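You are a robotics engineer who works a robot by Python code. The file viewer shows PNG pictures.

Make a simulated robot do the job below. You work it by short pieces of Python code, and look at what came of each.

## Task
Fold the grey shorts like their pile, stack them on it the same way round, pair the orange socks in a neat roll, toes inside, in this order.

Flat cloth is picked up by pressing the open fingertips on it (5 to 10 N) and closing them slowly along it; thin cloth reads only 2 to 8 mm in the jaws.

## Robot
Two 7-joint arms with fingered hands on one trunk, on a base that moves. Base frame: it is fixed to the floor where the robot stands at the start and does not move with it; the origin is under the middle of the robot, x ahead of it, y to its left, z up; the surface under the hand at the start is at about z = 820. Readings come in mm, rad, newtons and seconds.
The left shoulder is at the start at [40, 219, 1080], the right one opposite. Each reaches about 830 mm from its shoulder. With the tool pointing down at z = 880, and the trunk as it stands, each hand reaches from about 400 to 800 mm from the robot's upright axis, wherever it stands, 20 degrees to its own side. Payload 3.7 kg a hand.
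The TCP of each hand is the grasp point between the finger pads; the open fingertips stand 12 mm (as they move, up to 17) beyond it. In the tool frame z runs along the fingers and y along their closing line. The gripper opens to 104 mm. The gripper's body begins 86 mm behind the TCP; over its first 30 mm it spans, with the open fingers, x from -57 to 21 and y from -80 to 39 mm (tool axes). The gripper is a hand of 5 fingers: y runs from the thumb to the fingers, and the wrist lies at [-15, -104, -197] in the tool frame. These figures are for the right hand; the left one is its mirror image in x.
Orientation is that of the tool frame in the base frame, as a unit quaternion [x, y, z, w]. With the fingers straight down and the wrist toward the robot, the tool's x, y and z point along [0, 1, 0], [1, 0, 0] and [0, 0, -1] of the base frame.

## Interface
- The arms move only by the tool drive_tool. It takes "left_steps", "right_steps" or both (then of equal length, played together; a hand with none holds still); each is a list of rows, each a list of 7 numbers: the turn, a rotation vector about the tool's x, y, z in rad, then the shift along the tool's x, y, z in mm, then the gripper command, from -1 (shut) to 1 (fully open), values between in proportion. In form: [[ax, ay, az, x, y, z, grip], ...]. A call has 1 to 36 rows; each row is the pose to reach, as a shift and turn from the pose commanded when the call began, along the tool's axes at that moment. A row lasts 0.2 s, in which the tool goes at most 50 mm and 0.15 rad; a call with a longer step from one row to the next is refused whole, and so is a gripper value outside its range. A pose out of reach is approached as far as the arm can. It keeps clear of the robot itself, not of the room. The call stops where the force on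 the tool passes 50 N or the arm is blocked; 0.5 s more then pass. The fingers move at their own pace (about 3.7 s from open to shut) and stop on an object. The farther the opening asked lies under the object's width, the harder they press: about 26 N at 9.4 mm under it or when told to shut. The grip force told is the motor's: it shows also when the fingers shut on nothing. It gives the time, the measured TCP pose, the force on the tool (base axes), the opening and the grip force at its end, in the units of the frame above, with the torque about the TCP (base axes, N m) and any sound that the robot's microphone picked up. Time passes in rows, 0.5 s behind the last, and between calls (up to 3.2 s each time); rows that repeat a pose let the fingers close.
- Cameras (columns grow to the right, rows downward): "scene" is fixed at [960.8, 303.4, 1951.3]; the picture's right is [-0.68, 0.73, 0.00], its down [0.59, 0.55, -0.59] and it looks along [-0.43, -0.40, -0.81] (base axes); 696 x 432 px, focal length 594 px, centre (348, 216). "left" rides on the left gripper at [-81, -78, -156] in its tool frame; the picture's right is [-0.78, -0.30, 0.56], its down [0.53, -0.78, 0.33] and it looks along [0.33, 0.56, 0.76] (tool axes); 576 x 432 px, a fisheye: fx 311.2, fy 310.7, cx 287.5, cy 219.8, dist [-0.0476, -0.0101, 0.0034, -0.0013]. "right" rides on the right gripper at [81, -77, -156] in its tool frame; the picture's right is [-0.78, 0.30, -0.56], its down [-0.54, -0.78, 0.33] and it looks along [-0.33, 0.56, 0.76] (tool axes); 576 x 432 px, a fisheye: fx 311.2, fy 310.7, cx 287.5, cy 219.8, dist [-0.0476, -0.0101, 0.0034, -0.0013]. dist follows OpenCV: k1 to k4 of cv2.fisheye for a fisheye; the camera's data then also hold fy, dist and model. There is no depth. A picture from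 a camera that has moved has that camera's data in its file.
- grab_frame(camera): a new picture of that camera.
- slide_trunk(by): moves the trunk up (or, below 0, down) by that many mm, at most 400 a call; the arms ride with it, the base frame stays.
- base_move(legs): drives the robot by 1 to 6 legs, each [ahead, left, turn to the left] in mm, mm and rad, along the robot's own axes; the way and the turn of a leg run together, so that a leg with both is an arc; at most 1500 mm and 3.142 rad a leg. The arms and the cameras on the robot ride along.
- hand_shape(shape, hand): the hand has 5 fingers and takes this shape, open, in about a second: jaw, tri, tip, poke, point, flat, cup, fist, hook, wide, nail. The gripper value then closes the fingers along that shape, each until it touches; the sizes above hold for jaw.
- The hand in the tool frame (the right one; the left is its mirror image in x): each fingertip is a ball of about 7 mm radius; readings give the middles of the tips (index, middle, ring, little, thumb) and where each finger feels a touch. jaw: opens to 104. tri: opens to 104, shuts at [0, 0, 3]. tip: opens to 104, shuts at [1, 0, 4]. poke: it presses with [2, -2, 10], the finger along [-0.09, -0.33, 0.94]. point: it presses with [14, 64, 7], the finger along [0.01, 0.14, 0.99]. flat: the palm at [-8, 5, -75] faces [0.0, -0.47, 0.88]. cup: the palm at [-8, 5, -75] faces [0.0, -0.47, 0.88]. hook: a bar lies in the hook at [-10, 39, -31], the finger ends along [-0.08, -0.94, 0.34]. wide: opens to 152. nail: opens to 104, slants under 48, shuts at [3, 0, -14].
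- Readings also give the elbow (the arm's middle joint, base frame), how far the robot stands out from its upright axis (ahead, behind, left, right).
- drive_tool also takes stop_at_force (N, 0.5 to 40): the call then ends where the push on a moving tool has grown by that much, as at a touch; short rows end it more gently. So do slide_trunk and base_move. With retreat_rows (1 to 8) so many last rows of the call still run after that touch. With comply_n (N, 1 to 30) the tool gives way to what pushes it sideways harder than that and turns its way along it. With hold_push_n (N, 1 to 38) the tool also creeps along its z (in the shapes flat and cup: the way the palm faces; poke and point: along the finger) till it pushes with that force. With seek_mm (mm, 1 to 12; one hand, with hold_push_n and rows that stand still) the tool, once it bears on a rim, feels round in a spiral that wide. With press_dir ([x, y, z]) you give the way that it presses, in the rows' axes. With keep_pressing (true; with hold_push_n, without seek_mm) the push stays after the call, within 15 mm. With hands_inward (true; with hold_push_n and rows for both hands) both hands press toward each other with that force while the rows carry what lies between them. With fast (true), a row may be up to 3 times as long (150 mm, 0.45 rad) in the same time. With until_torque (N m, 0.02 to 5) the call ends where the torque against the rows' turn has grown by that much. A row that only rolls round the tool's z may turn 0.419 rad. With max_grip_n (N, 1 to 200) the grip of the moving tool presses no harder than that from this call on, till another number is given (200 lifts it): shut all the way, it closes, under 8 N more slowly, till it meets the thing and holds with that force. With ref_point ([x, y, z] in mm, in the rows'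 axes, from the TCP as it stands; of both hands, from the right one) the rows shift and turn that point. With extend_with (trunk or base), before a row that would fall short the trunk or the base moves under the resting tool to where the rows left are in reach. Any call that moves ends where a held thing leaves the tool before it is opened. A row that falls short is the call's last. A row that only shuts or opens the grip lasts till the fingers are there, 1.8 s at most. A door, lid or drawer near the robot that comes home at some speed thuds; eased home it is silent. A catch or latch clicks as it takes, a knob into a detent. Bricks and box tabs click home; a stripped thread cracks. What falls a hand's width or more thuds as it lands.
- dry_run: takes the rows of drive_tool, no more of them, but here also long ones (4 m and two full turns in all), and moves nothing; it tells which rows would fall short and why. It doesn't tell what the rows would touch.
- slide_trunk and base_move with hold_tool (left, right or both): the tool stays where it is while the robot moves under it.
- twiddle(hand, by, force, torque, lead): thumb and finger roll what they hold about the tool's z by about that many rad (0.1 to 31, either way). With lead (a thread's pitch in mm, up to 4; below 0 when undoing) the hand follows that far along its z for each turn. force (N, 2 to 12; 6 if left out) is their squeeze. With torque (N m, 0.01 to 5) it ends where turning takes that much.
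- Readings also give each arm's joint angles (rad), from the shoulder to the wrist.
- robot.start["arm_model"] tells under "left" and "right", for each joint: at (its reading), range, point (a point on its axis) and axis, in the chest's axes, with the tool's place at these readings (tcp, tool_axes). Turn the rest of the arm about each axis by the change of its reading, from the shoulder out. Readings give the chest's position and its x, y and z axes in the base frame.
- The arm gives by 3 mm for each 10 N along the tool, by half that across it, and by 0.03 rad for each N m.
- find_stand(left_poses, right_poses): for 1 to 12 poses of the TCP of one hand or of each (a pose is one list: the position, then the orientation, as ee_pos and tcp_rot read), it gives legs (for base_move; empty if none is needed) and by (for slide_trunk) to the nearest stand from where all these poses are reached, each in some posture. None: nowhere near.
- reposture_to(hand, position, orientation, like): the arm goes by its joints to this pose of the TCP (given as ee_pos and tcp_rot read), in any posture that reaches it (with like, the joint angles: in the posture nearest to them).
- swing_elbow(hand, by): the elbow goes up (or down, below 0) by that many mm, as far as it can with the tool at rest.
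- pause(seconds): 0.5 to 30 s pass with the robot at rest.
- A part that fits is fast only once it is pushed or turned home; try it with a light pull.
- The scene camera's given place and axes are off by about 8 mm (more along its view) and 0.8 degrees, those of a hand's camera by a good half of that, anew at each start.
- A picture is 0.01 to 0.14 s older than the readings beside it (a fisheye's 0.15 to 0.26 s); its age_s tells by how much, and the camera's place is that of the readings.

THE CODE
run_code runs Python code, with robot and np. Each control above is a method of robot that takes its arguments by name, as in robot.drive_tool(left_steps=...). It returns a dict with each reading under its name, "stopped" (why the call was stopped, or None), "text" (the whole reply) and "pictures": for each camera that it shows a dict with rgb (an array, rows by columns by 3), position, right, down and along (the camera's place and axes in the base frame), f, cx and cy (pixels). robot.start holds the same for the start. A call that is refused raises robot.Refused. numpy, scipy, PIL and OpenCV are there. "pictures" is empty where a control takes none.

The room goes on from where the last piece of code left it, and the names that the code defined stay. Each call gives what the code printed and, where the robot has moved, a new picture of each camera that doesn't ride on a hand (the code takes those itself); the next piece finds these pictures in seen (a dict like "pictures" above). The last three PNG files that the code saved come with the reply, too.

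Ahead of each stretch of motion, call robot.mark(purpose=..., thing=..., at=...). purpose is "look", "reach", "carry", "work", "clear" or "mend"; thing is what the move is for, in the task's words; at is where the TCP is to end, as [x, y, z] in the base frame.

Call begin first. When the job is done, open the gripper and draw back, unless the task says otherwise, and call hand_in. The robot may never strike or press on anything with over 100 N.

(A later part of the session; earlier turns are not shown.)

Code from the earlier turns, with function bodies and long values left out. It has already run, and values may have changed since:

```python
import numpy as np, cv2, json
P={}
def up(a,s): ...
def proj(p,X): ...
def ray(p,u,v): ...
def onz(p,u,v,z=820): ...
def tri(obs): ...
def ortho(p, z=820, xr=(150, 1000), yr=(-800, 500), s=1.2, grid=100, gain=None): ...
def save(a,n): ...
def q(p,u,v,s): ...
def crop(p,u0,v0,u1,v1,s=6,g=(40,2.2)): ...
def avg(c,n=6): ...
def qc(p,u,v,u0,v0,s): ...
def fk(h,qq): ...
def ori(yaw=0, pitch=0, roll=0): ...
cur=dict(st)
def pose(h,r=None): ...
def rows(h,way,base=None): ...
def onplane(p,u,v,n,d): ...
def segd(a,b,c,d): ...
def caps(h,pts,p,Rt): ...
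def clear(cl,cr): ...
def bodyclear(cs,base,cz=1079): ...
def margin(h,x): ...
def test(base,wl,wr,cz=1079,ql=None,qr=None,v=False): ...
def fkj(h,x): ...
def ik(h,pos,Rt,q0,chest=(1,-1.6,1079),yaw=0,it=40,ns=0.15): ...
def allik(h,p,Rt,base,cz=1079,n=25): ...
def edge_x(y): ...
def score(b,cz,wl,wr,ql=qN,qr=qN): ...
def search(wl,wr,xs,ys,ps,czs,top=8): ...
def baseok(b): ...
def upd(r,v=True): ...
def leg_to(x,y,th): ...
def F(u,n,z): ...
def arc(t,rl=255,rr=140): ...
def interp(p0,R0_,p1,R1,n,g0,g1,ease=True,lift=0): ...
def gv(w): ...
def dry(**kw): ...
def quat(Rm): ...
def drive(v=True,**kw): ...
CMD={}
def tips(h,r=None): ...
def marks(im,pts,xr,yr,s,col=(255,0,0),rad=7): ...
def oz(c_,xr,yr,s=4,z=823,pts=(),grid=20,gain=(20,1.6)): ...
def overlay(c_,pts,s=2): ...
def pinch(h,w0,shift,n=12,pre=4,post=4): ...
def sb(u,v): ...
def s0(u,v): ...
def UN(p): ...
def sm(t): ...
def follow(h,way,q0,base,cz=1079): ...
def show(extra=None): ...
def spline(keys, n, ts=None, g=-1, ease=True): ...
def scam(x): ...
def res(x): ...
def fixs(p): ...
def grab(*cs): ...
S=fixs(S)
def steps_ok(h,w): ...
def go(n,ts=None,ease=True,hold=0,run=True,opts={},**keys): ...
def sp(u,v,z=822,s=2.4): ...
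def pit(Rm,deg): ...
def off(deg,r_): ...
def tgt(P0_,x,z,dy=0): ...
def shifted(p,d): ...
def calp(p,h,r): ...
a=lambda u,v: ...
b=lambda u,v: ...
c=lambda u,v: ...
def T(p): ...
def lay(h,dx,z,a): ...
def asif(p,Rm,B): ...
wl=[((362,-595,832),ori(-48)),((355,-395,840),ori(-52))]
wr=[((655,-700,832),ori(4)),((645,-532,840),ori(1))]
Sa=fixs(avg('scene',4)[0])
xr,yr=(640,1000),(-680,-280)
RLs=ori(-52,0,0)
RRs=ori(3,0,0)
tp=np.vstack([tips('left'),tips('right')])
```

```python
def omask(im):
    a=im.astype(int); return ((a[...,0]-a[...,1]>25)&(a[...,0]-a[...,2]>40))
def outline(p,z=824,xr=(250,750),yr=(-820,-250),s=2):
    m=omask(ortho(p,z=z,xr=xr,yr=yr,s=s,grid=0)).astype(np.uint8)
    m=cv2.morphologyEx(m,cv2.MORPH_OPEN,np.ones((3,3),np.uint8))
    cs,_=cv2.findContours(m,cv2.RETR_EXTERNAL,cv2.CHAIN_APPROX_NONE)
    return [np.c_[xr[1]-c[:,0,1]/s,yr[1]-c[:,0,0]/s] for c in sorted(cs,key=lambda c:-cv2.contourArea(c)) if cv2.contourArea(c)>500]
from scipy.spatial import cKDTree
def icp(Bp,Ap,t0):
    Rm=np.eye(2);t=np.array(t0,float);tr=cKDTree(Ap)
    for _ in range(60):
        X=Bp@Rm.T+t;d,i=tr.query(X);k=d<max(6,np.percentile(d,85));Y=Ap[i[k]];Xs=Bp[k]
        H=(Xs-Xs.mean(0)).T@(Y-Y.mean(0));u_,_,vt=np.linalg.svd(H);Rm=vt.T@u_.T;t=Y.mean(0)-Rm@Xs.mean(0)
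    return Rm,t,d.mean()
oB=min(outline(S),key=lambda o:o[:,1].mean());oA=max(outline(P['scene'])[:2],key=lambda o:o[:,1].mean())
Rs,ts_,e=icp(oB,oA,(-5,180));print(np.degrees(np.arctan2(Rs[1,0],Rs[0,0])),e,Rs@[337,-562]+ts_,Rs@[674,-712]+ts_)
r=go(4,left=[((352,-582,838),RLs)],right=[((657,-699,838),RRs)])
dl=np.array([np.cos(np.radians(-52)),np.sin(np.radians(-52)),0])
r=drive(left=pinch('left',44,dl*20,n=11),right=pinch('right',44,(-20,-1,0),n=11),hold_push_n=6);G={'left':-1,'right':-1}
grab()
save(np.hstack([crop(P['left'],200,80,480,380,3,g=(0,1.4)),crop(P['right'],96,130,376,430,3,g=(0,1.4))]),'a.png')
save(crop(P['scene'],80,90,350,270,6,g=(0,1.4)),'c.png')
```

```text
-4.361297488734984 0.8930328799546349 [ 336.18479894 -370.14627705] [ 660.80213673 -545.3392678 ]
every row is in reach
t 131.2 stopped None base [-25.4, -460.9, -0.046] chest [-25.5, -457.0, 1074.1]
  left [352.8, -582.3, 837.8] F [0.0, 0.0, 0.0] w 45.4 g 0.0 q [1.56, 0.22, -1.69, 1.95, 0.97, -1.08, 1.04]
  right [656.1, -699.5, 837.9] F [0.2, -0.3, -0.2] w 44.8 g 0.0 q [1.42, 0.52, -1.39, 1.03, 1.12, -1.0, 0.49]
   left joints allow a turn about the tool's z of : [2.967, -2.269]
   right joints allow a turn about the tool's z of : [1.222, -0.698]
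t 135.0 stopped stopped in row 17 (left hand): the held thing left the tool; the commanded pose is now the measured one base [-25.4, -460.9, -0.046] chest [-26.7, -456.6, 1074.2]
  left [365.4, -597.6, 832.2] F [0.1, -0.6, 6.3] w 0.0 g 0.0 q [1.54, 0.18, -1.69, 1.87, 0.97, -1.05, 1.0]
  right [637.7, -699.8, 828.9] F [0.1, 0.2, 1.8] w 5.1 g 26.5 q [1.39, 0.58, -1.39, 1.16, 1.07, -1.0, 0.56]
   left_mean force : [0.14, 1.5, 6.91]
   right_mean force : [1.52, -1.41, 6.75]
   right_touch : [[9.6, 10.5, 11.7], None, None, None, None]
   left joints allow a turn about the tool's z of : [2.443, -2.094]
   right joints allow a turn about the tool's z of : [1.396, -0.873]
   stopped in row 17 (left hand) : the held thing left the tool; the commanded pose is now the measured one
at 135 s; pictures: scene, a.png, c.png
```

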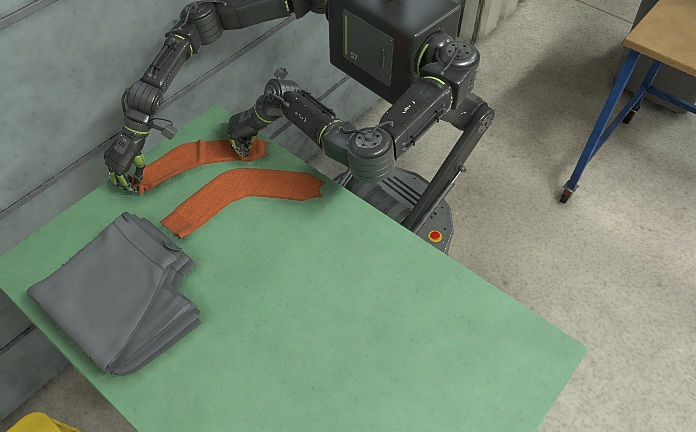

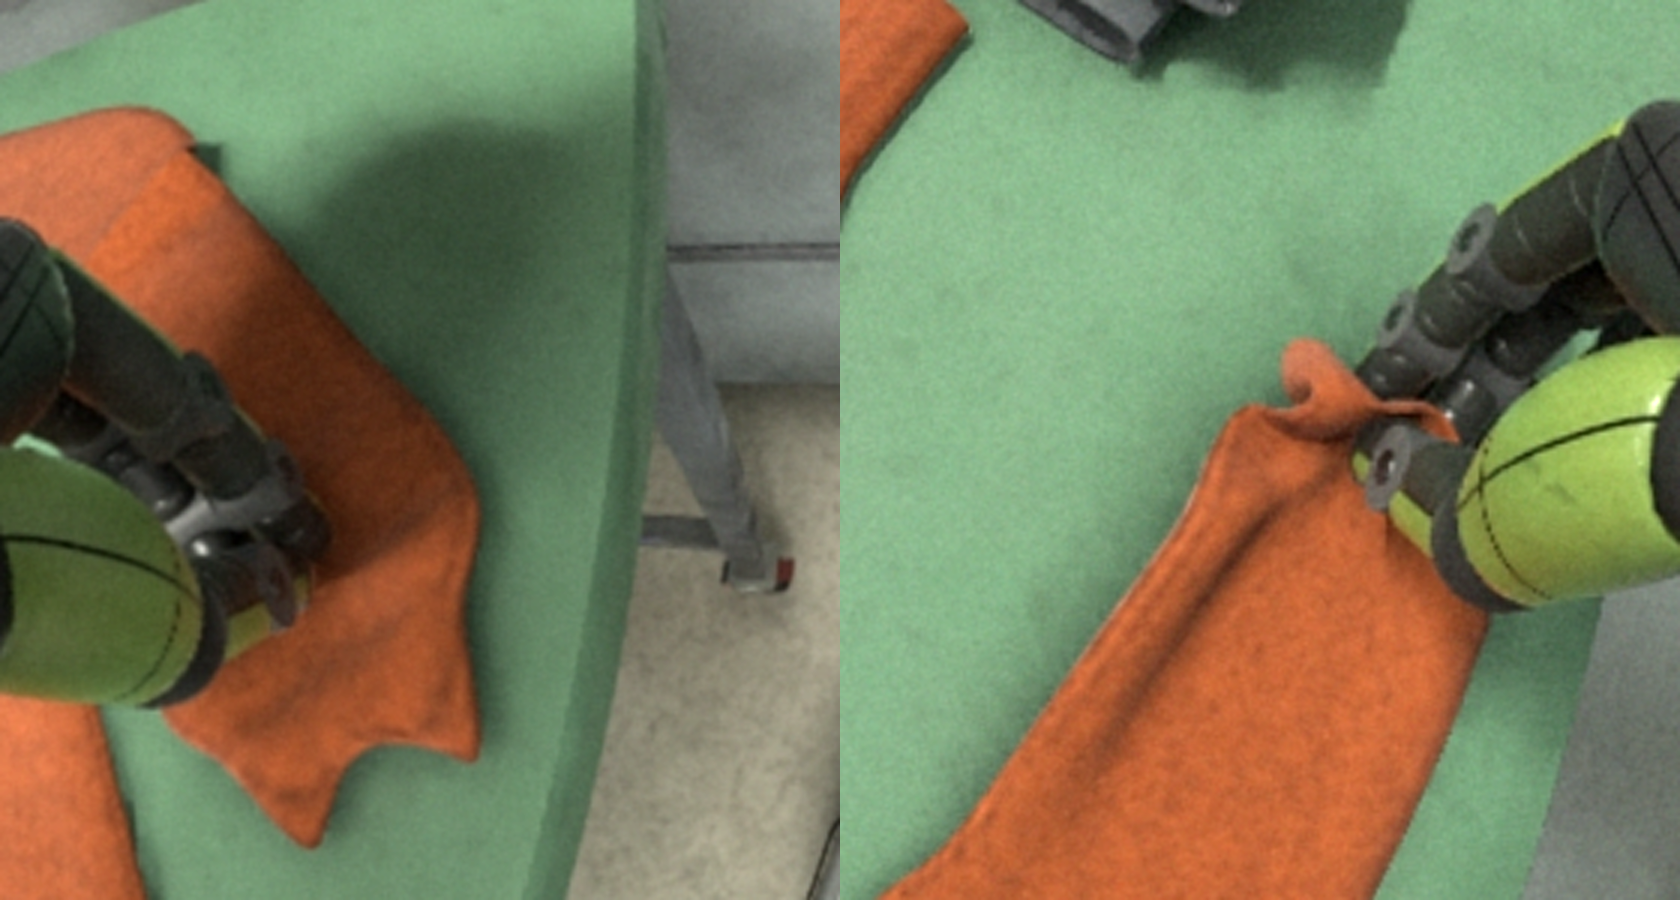

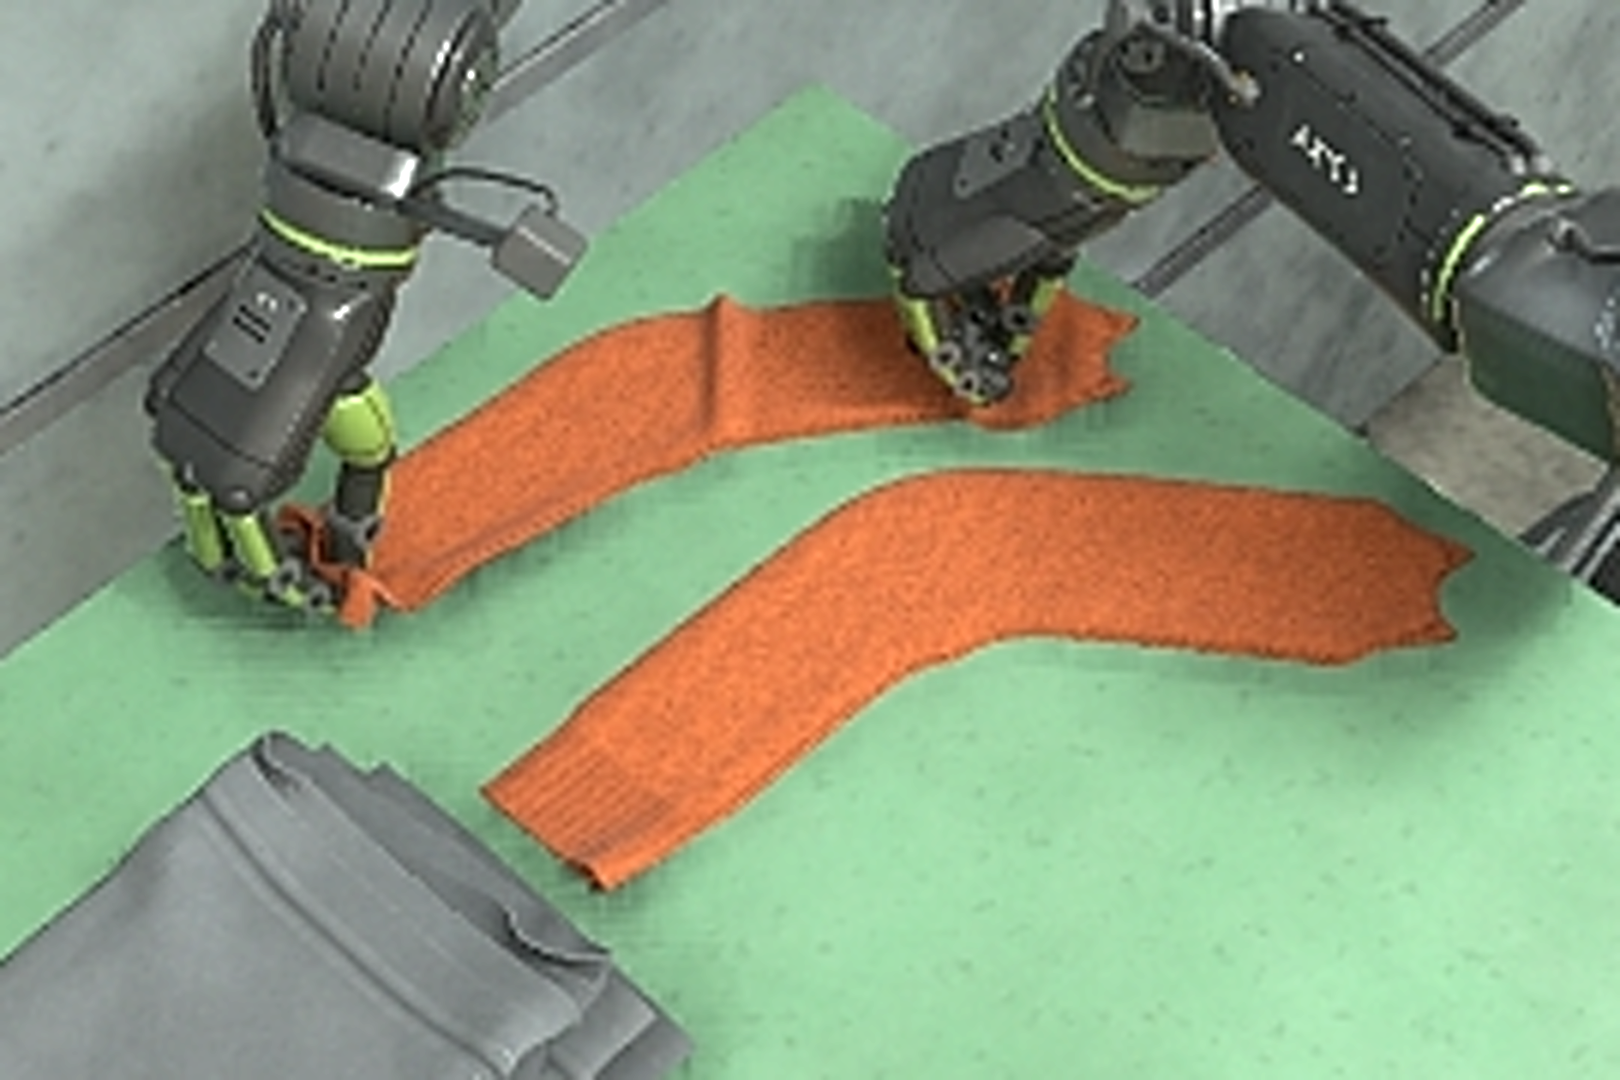

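```python
show()
print(pose('left'),pose('right'),G)
import inspect
```

```text
(array([ 365.4, -597.6,  832.2]), array([[ 0.78730017,  0.61656852,  0.00130491],
       [ 0.61656852, -0.78729217, -0.00378263],
       [-0.00130491,  0.00378263, -0.99999199]])) (array([ 637.7, -699.8,  828.9]), array([[-0.04524959,  0.99894024,  0.00841806],
       [ 0.99897224,  0.0452256 ,  0.00301931],
       [ 0.00263539,  0.00854603, -0.99996001]])) {'left': -1, 'right': -1}
at 138 s; pictures: a.png, b.png
```

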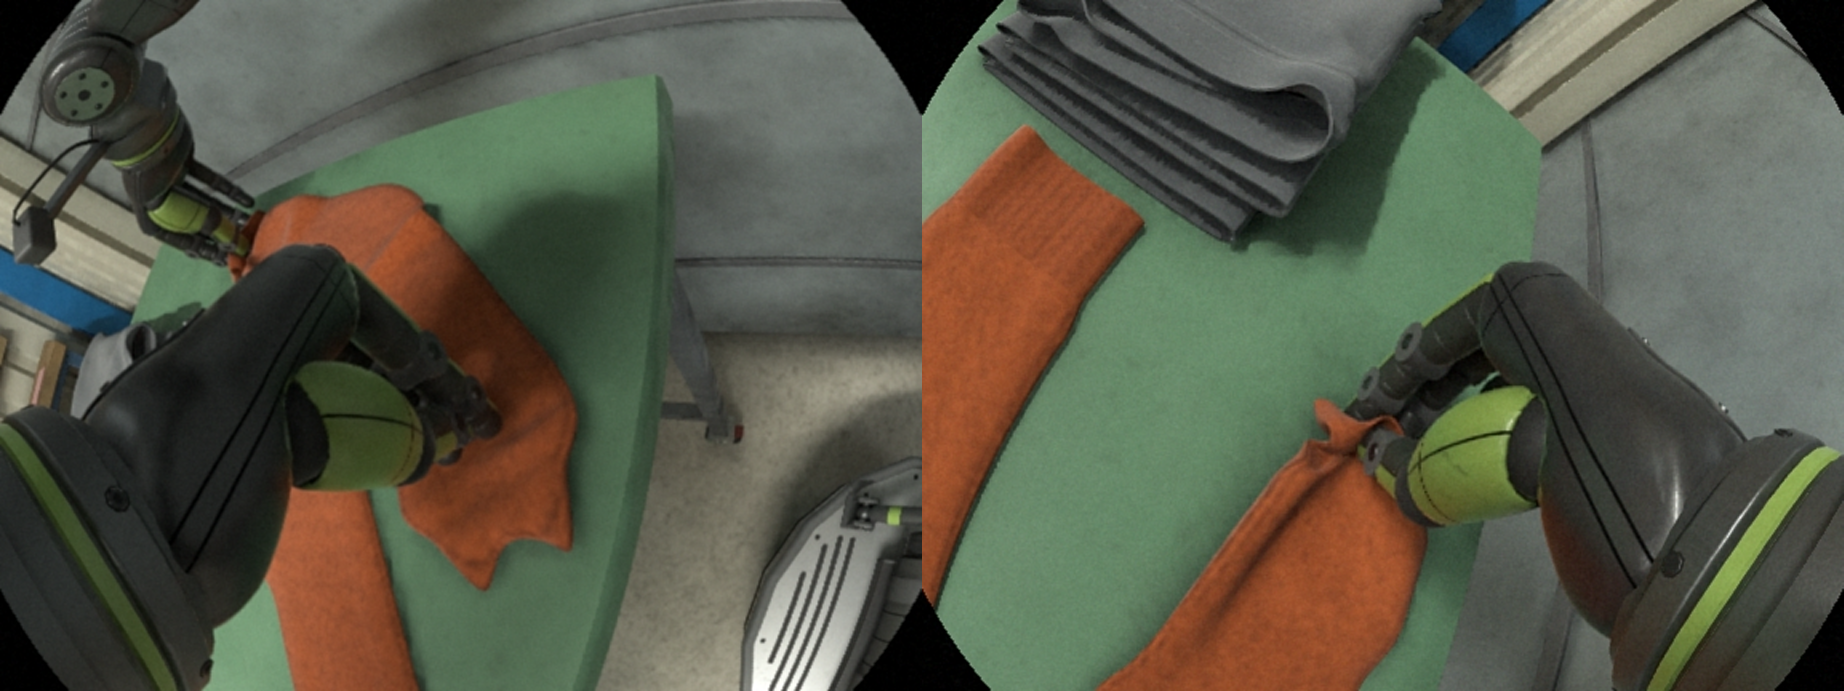

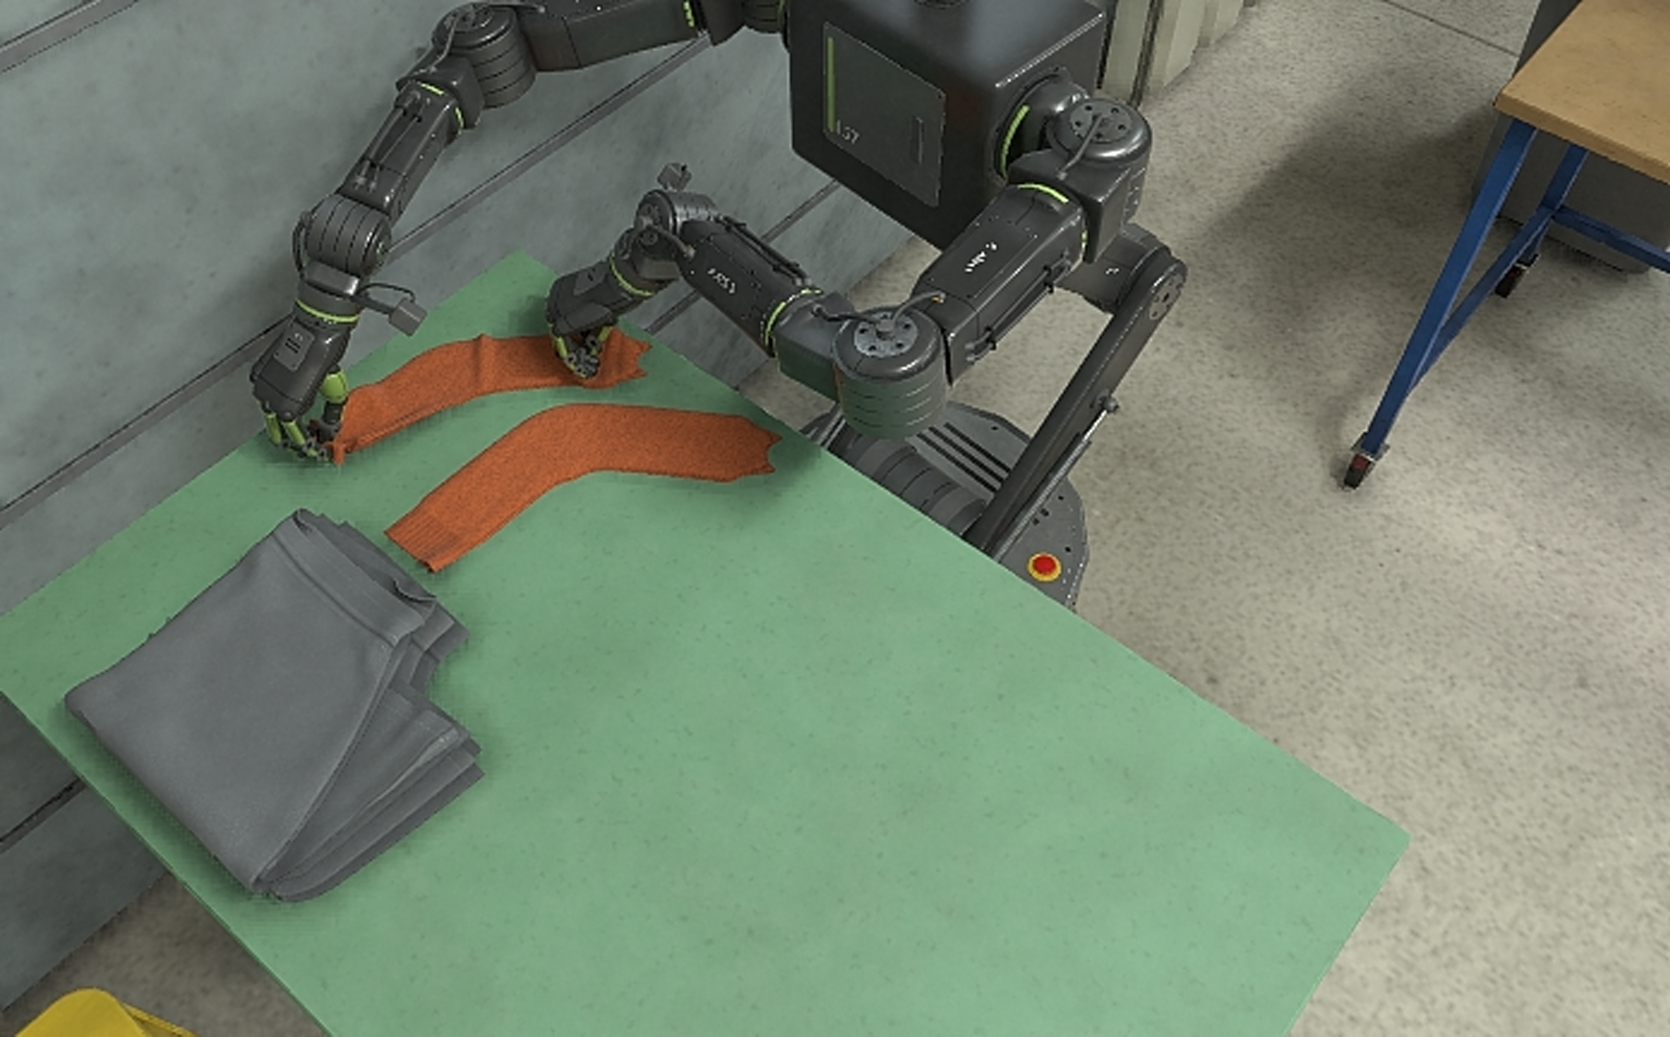

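```python
a=oz('left',(280,560),(-760,-480),s=3,z=822)
b=oz('scene',(280,720),(-790,-300),s=2,z=822)
save(a,'a.png'); save(b,'b.png')
save(crop(P['scene'],100,110,340,260,6),'c.png')
print(tips('left'))
print(cur['text'])
```

```text
[[ 364.37890884 -607.82137686  827.53729392]
 [ 376.76252425 -594.44075282  827.30283757]
 [ 386.5584134  -580.01717994  831.46109456]
 [ 400.70822812 -572.4336674   843.65097072]
 [ 366.11104948 -597.05227533  830.29884079]]
time: 0.0
left_ee_pos: [471.3, -2.8, 1036.2]
left_tcp_rot: [0.707, 0.707, -0.001, -0.005]
left_force: [0.0, 0.0, 0.0]
left_torque: [0.0, 0.0, 0.0]
left_gripper_width: 103.7
left_grasp_force: 0.0
left_shape: jaw
left_fingertips: [[-5.8, 58.0, 3.4], [10.6, 58.6, 4.0], [28.0, 60.9, -0.1], [42.7, 57.8, -19.2], [-0.1, -58.6, 2.4]]
left_joint angles: [1.885, 0.316, -1.419, 1.773, 1.276, -1.679, 1.417]
left_elbow: [332.1, 298.8, 1177.2]
right_ee_pos: [320.8, -331.9, 1094.5]
right_tcp_rot: [0.708, 0.706, -0.002, -0.003]
right_force: [0.0, 0.0, 0.0]
right_torque: [0.0, 0.0, 0.0]
right_gripper_width: 103.7
right_grasp_force: 0.0
right_shape: jaw
right_fingertips: [[4.8, 58.6, 3.3], [-11.3, 59.3, 3.6], [-27.9, 59.2, -0.4], [-43.6, 56.4, -18.7], [-0.1, -59.1, 1.6]]
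right_joint angles: [0.435, 1.841, 0.318, 2.232, -1.3, 1.491, -2.419]
right_elbow: [19.0, -523.1, 1169.9]
trunk travel left (down, up): [-317.0, 155.0]
robot x, y, heading: [-4.4, -1.4, -0.003]
stands out: [550.0, 390.0, 360.0, 600.0]
chest position: [1.0, -1.6, 1079.1]
chest axes: [[1.0, 0.0, -0.0008], [0.0, 1.0, 0.0016], [0.0008, -0.0016, 1.0]]
at 138 s; pictures: a.png, b.png, c.png
```

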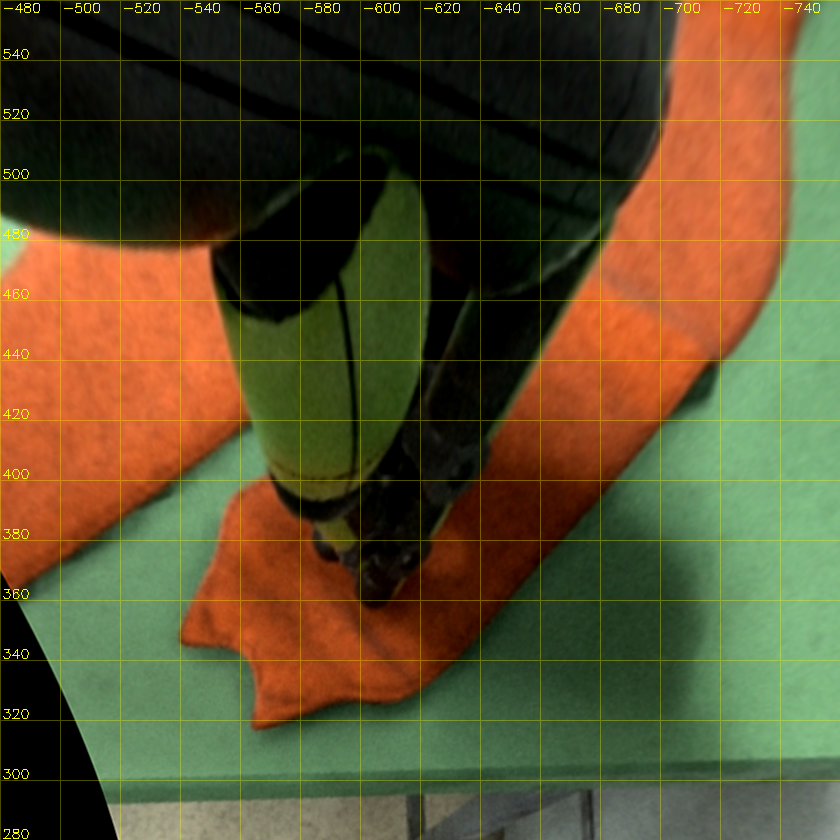

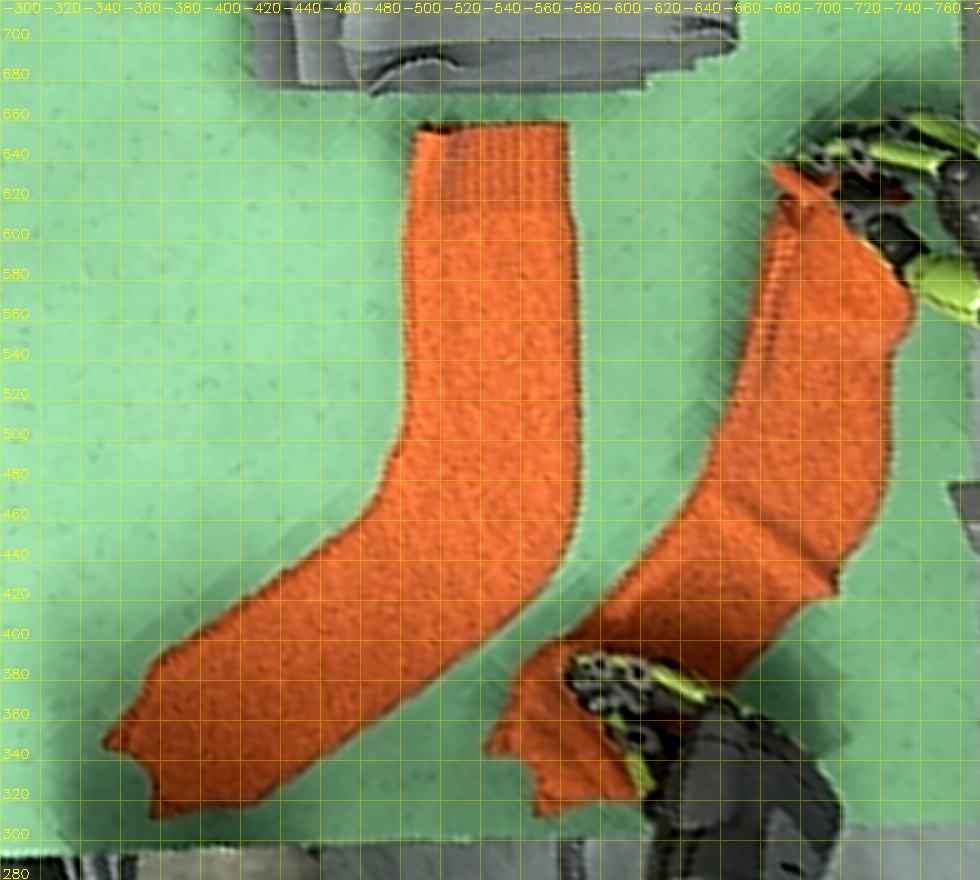

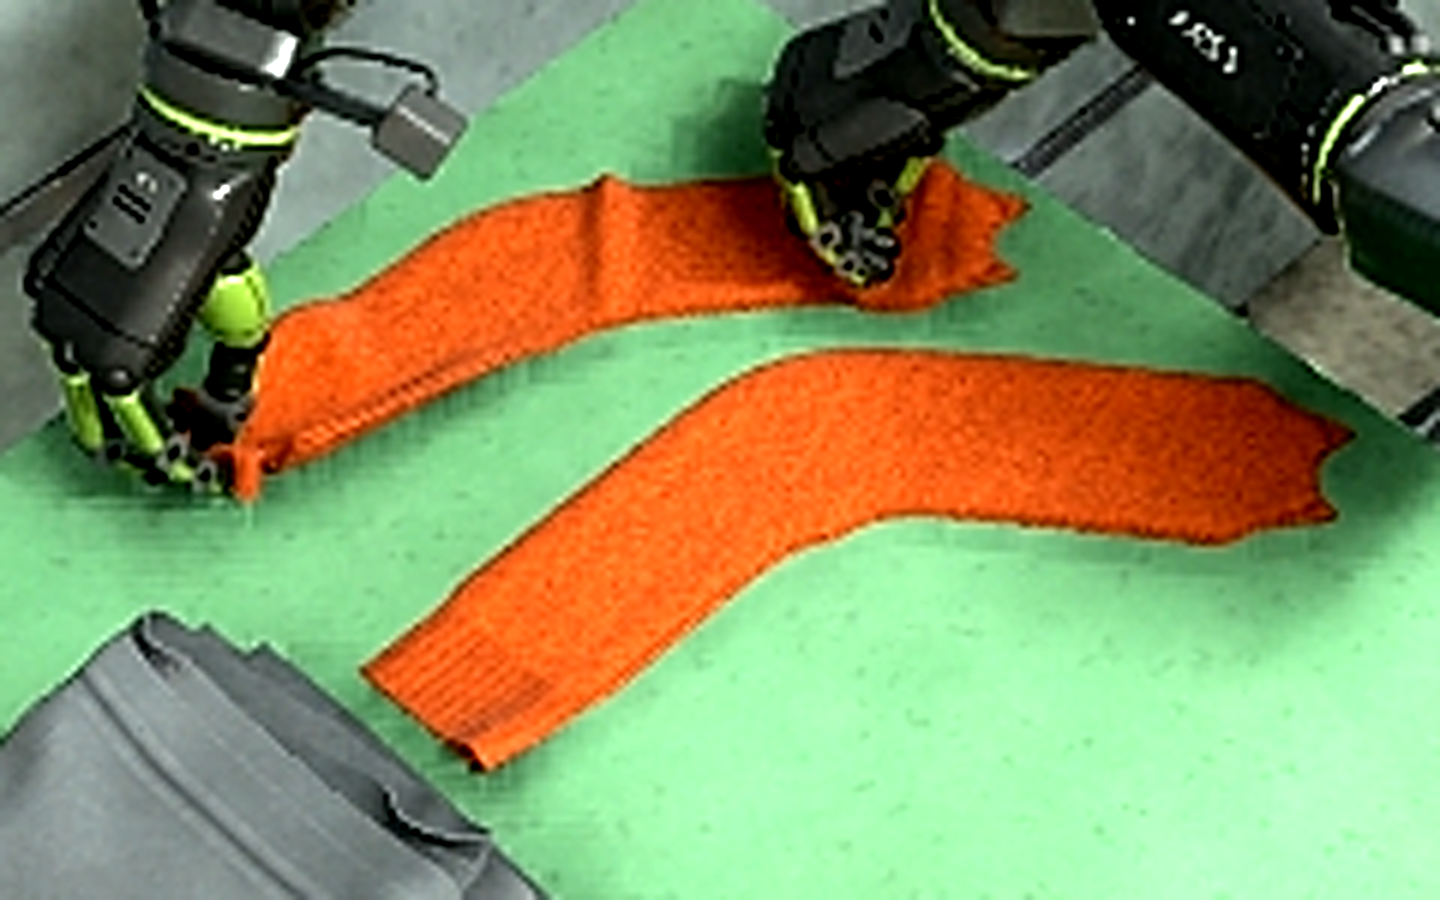

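```python
d=np.array([np.cos(np.radians(-52)),np.sin(np.radians(-52)),0])
notchB=np.array([343,-564,0.])
pL=notchB+46*d; pL[2]=841
robot.mark(purpose='mend',thing='orange sock toe',at=[float(pL[0]),float(pL[1]),833.])
p0,R0=pose('left')
way=[(p0+[0,0,7],ori(-52,0.5,0),-1),(p0+[0,0,13],ori(-52,1,0),gv(8))]
for i in range(1,8):
    t=i/7
    way.append(((p0+[0,0,13])*(1-t)+pL*t+[0,0,4*np.sin(np.pi*t)],ori(-52,1+1.5*t,0),gv(8+42*t)))
way+=way[-1:]
r=drive(left=way); G['left']=gv(50)
print(tips('left')); print(r['left_fingertips'] if r else None)
show()
save(oz('left',(280,480),(-700,-500),s=4,z=823,pts=[t for t in tips('left')]),'c.png')
```

```text
Traceback (most recent call last):
  File "code60", line 11, in <module>
    r=drive(left=way); G['left']=gv(50)
  File "code15", line 7, in drive
    r=robot.drive_tool(**args,**kw); return upd(r,v)
Refused: row 1 steps farther than a row can; nothing moved
at 138 s; pictures: scene
```

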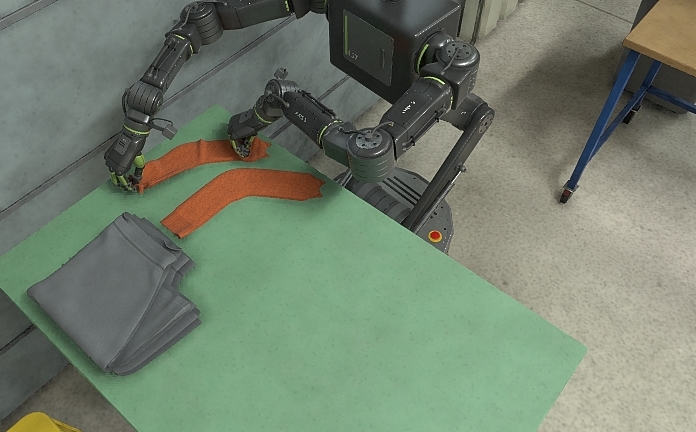

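```python
print(CMD)
print(np.round(rows('left',way,CMD.get('left')),3))
```

```text
{}
[[ -0.007  -0.007   0.908  -0.009   0.026  -7.     -1.   ]
 [ -0.015  -0.011   0.908  -0.017   0.049 -13.     -0.846]
 [ -0.019  -0.013   0.907   0.414   0.873 -14.133  -0.731]
 [ -0.022  -0.015   0.907   0.846   1.695 -14.922  -0.615]
 [ -0.025  -0.016   0.907   1.278   2.515 -15.092  -0.5  ]
 [ -0.029  -0.018   0.907   1.711   3.332 -14.489  -0.385]
 [ -0.032  -0.02    0.907   2.146   4.146 -13.115  -0.269]
 [ -0.036  -0.022   0.907   2.581   4.958 -11.12   -0.154]
 [ -0.039  -0.023   0.907   3.017   5.769  -8.782  -0.038]
 [ -0.039  -0.023   0.907   3.017   5.769  -8.782  -0.038]]
at 138 s; pictures: none, as the robot has not moved
```

```python
R0=np.array([[0,1,0],[1,0,0],[0,0,-1.]])
assert np.abs(ori(-52,0,0)-pose('left')[1]).max()<0.01
dB=np.array([np.cos(np.radians(-52)),np.sin(np.radians(-52)),0])
robot.mark(purpose='mend',thing='orange sock toe',at=[float(pL[0]),float(pL[1]),833.])
pc=pose('left')[0]
way=[(pc+[0,0,7],ori(-52,0.5,0),-1),(pc+[0,0,13],ori(-52,1,0),gv(8))]
for i in range(1,8):
    t=i/7
    way.append(((pc+[0,0,13])*(1-t)+pL*t+[0,0,4*np.sin(np.pi*t)],ori(-52,1+1.5*t,0),gv(8+42*t)))
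way+=way[-1:]
r=drive(left=way); G['left']=gv(50)
print(tips('left')); print(r['left_fingertips'] if r else None)
show()
save(oz('left',(280,480),(-700,-500),s=4,z=823,pts=[t for t in tips('left')]),'c.png')
```

```text
t 140.0 stopped None base [-25.4, -460.9, -0.046] chest [-26.3, -456.8, 1074.2]
  left [370.9, -599.6, 838.2] F [0.0, -0.3, -0.2] w 49.7 g 0.0 q [1.54, 0.2, -1.68, 1.88, 0.94, -1.04, 1.01]
  right [637.9, -699.6, 829.2] F [-0.4, 0.3, 2.6] w 0.8 g 26.5 q [1.39, 0.58, -1.39, 1.16, 1.07, -1.0, 0.56]
   right_touch : [[10.9, 8.6, 12.1], [-6.7, 6.5, 12.3], None, None, None]
   left joints allow a turn about the tool's z of : [2.443, -2.094]
[[ 386.15109119 -628.6218659   834.94338869]
 [ 399.78333312 -617.65062284  835.79415648]
 [ 412.96603094 -607.25771355  839.75192285]
 [ 426.10621773 -600.42397586  852.01754636]
 [ 350.58317497 -573.7974148   833.50710991]]
[[-5.9, 32.1, 4.5], [11.6, 31.9, 3.7], [28.4, 32.0, -0.2], [43.0, 35.2, -12.3], [-0.1, -33.0, 3.4]]
at 140 s; pictures: scene, a.png, b.png, c.png
```

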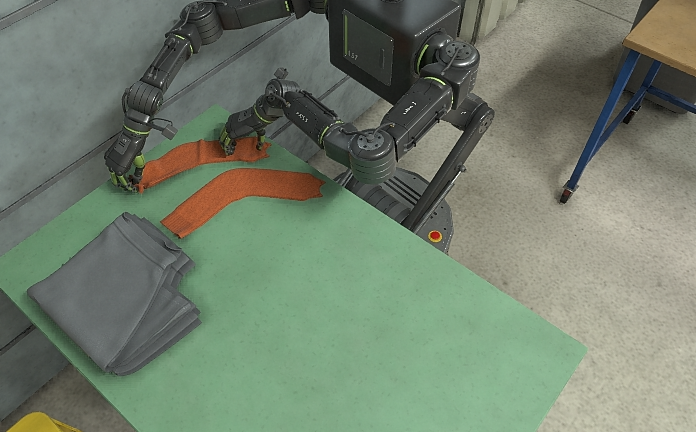

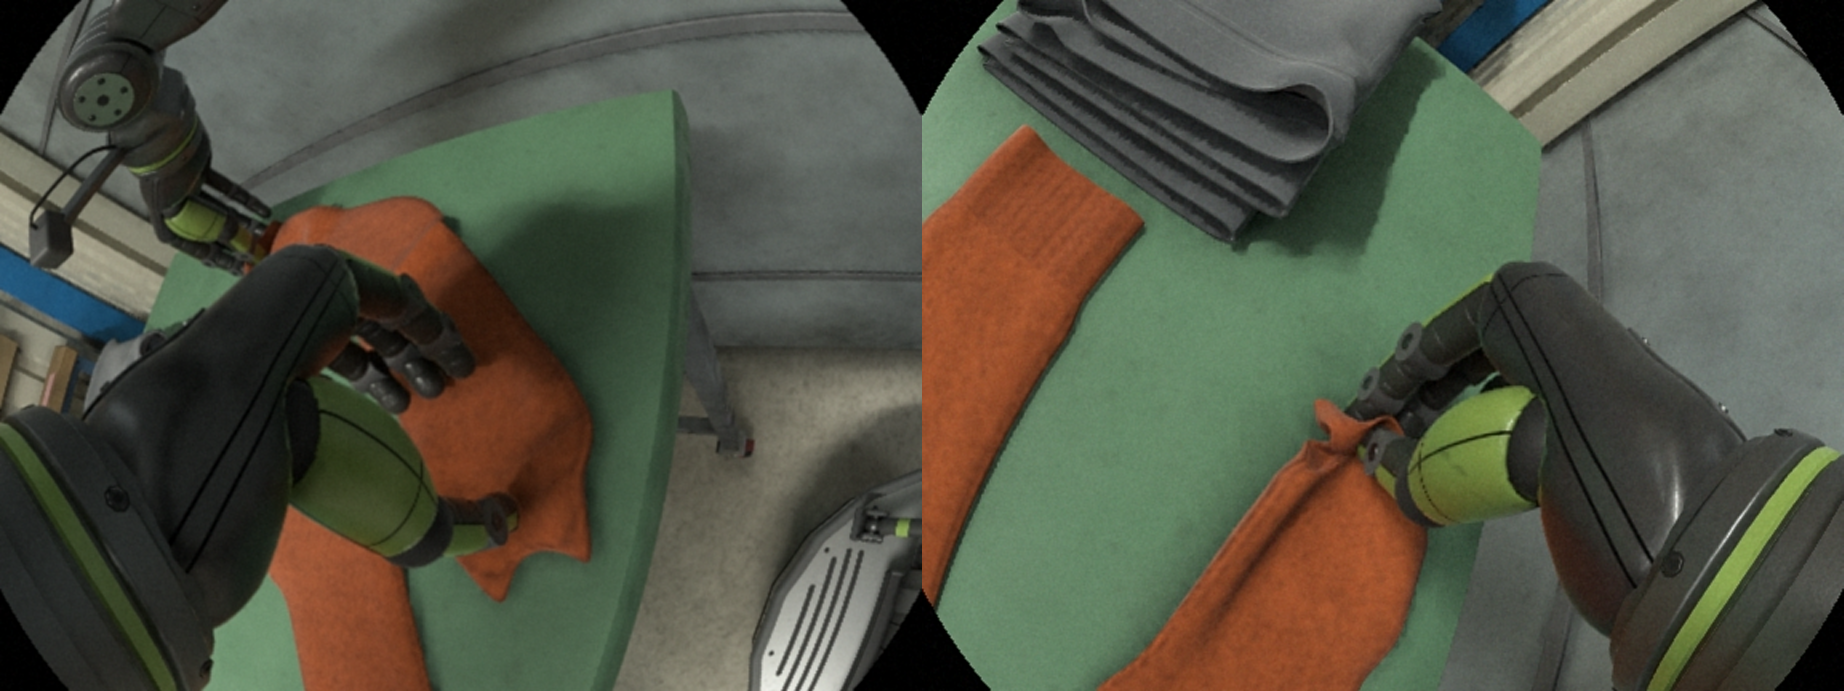

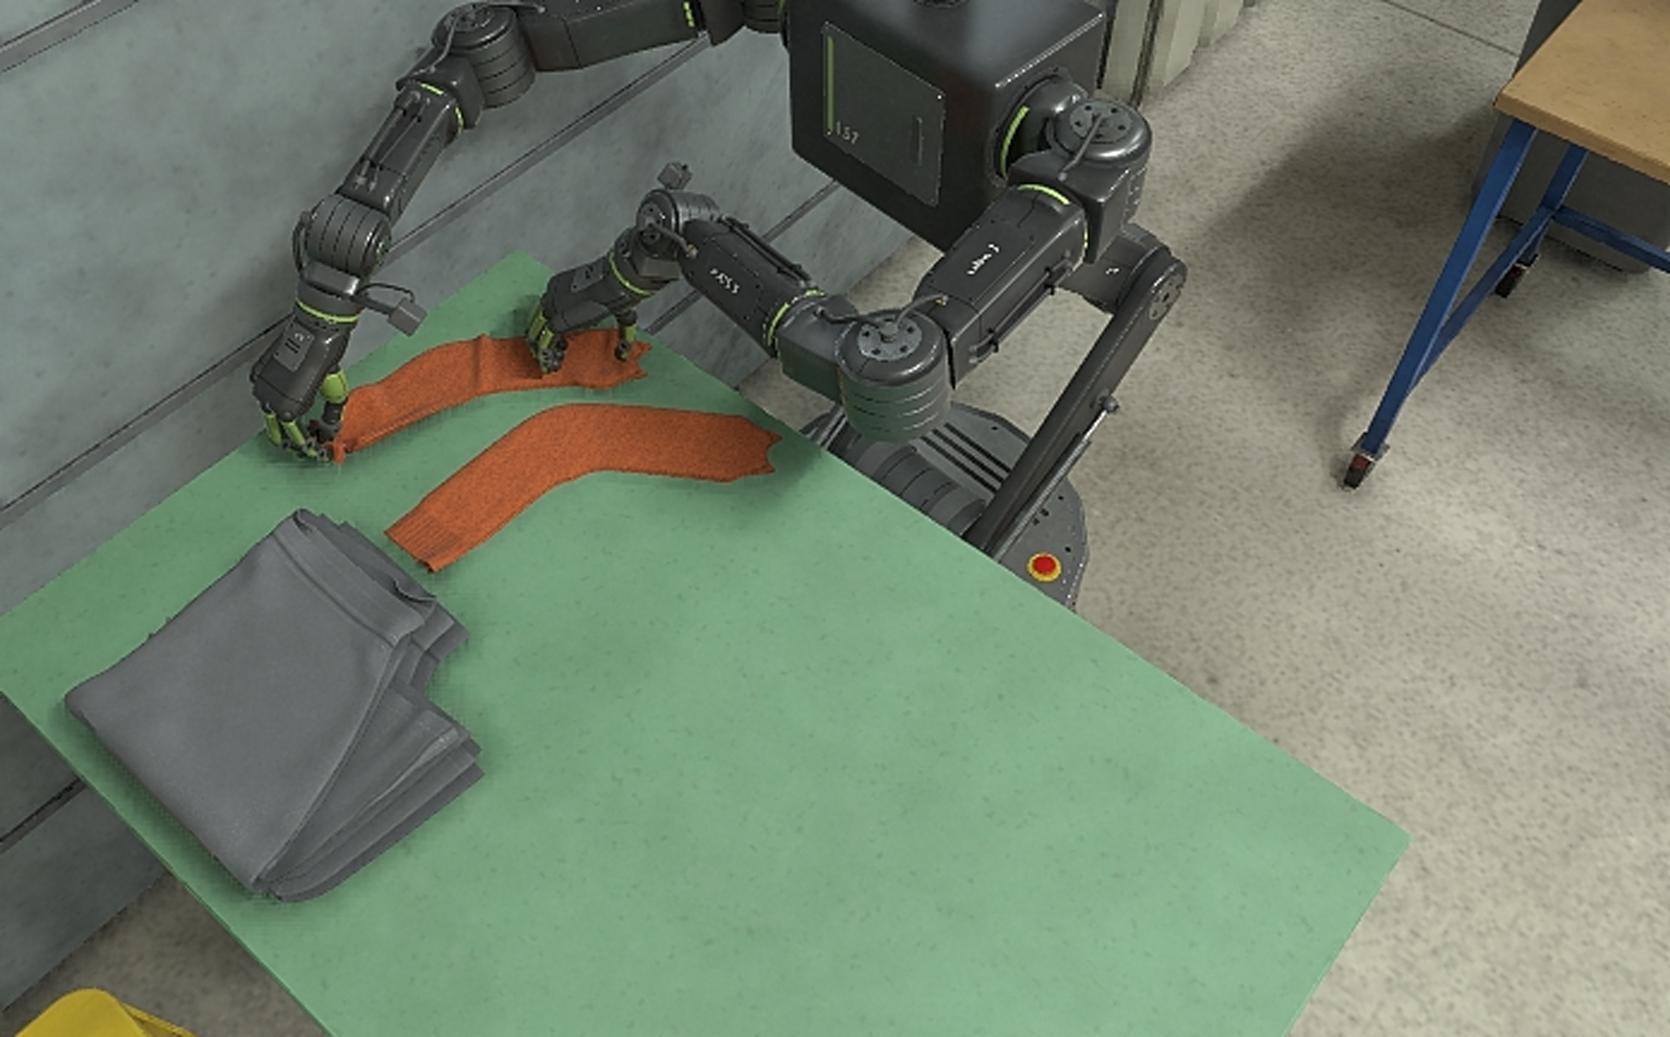

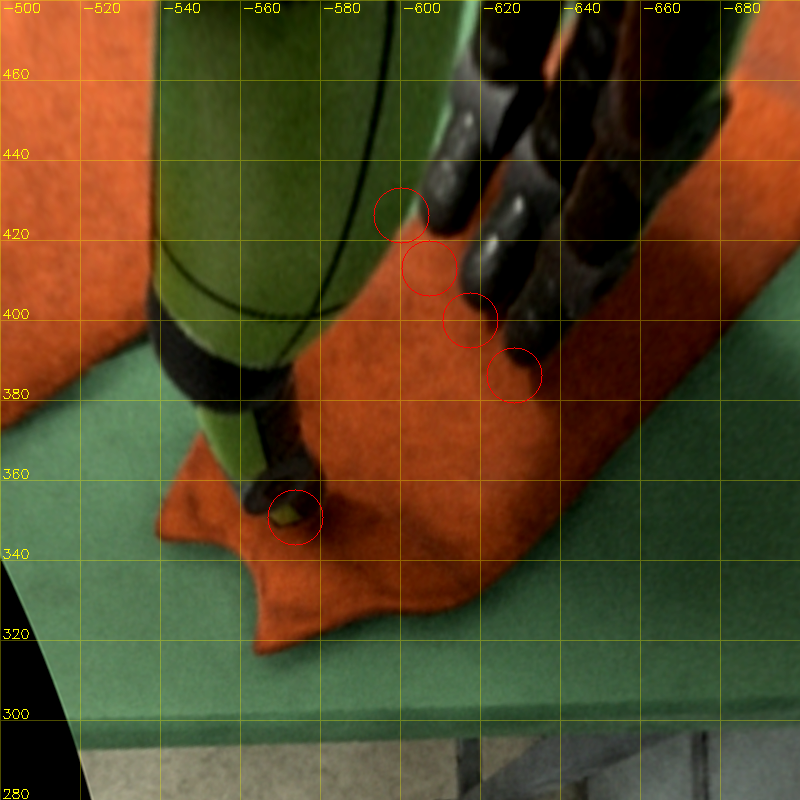

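```python
robot.mark(purpose='mend',thing='orange sock toe',at=[372.,-601.,832.])
r=drive(left=pinch('left',50,dB*4,n=14,pre=4,post=4),hold_push_n=8); G['left']=-1
print(tips('left'))
show()
save(oz('left',(280,480),(-700,-500),s=4,z=823,pts=[t for t in tips('left')]),'c.png')
```

```text
t 147.1 stopped None base [-25.4, -460.9, -0.046] chest [-26.9, -456.5, 1074.3]
  left [374.6, -603.7, 830.9] F [0.6, 1.0, 8.4] w 6.2 g 26.0 q [1.52, 0.19, -1.68, 1.85, 0.91, -1.03, 1.0]
  right [637.7, -699.7, 829.2] F [-0.6, 0.0, 2.6] w 0.8 g 25.7 q [1.39, 0.58, -1.39, 1.15, 1.07, -1.0, 0.56]
   left_mean force : [0.44, 1.3, 8.65]
   right_mean force : [-0.41, -0.04, 2.59]
   right_touch : [[10.4, 8.9, 12.3], [-6.8, 7.3, 12.3], None, None, None]
   left joints allow a turn about the tool's z of : [2.443, -2.094]
[[ 377.10422737 -618.72176972  827.61134072]
 [ 389.09342912 -604.03272759  829.06429722]
 [ 400.15807638 -593.03459284  831.9216759 ]
 [ 414.01885873 -584.02254522  843.54758278]
 [ 372.15631035 -603.33621085  830.71016236]]
at 147 s; pictures: scene, a.png, b.png, c.png
```

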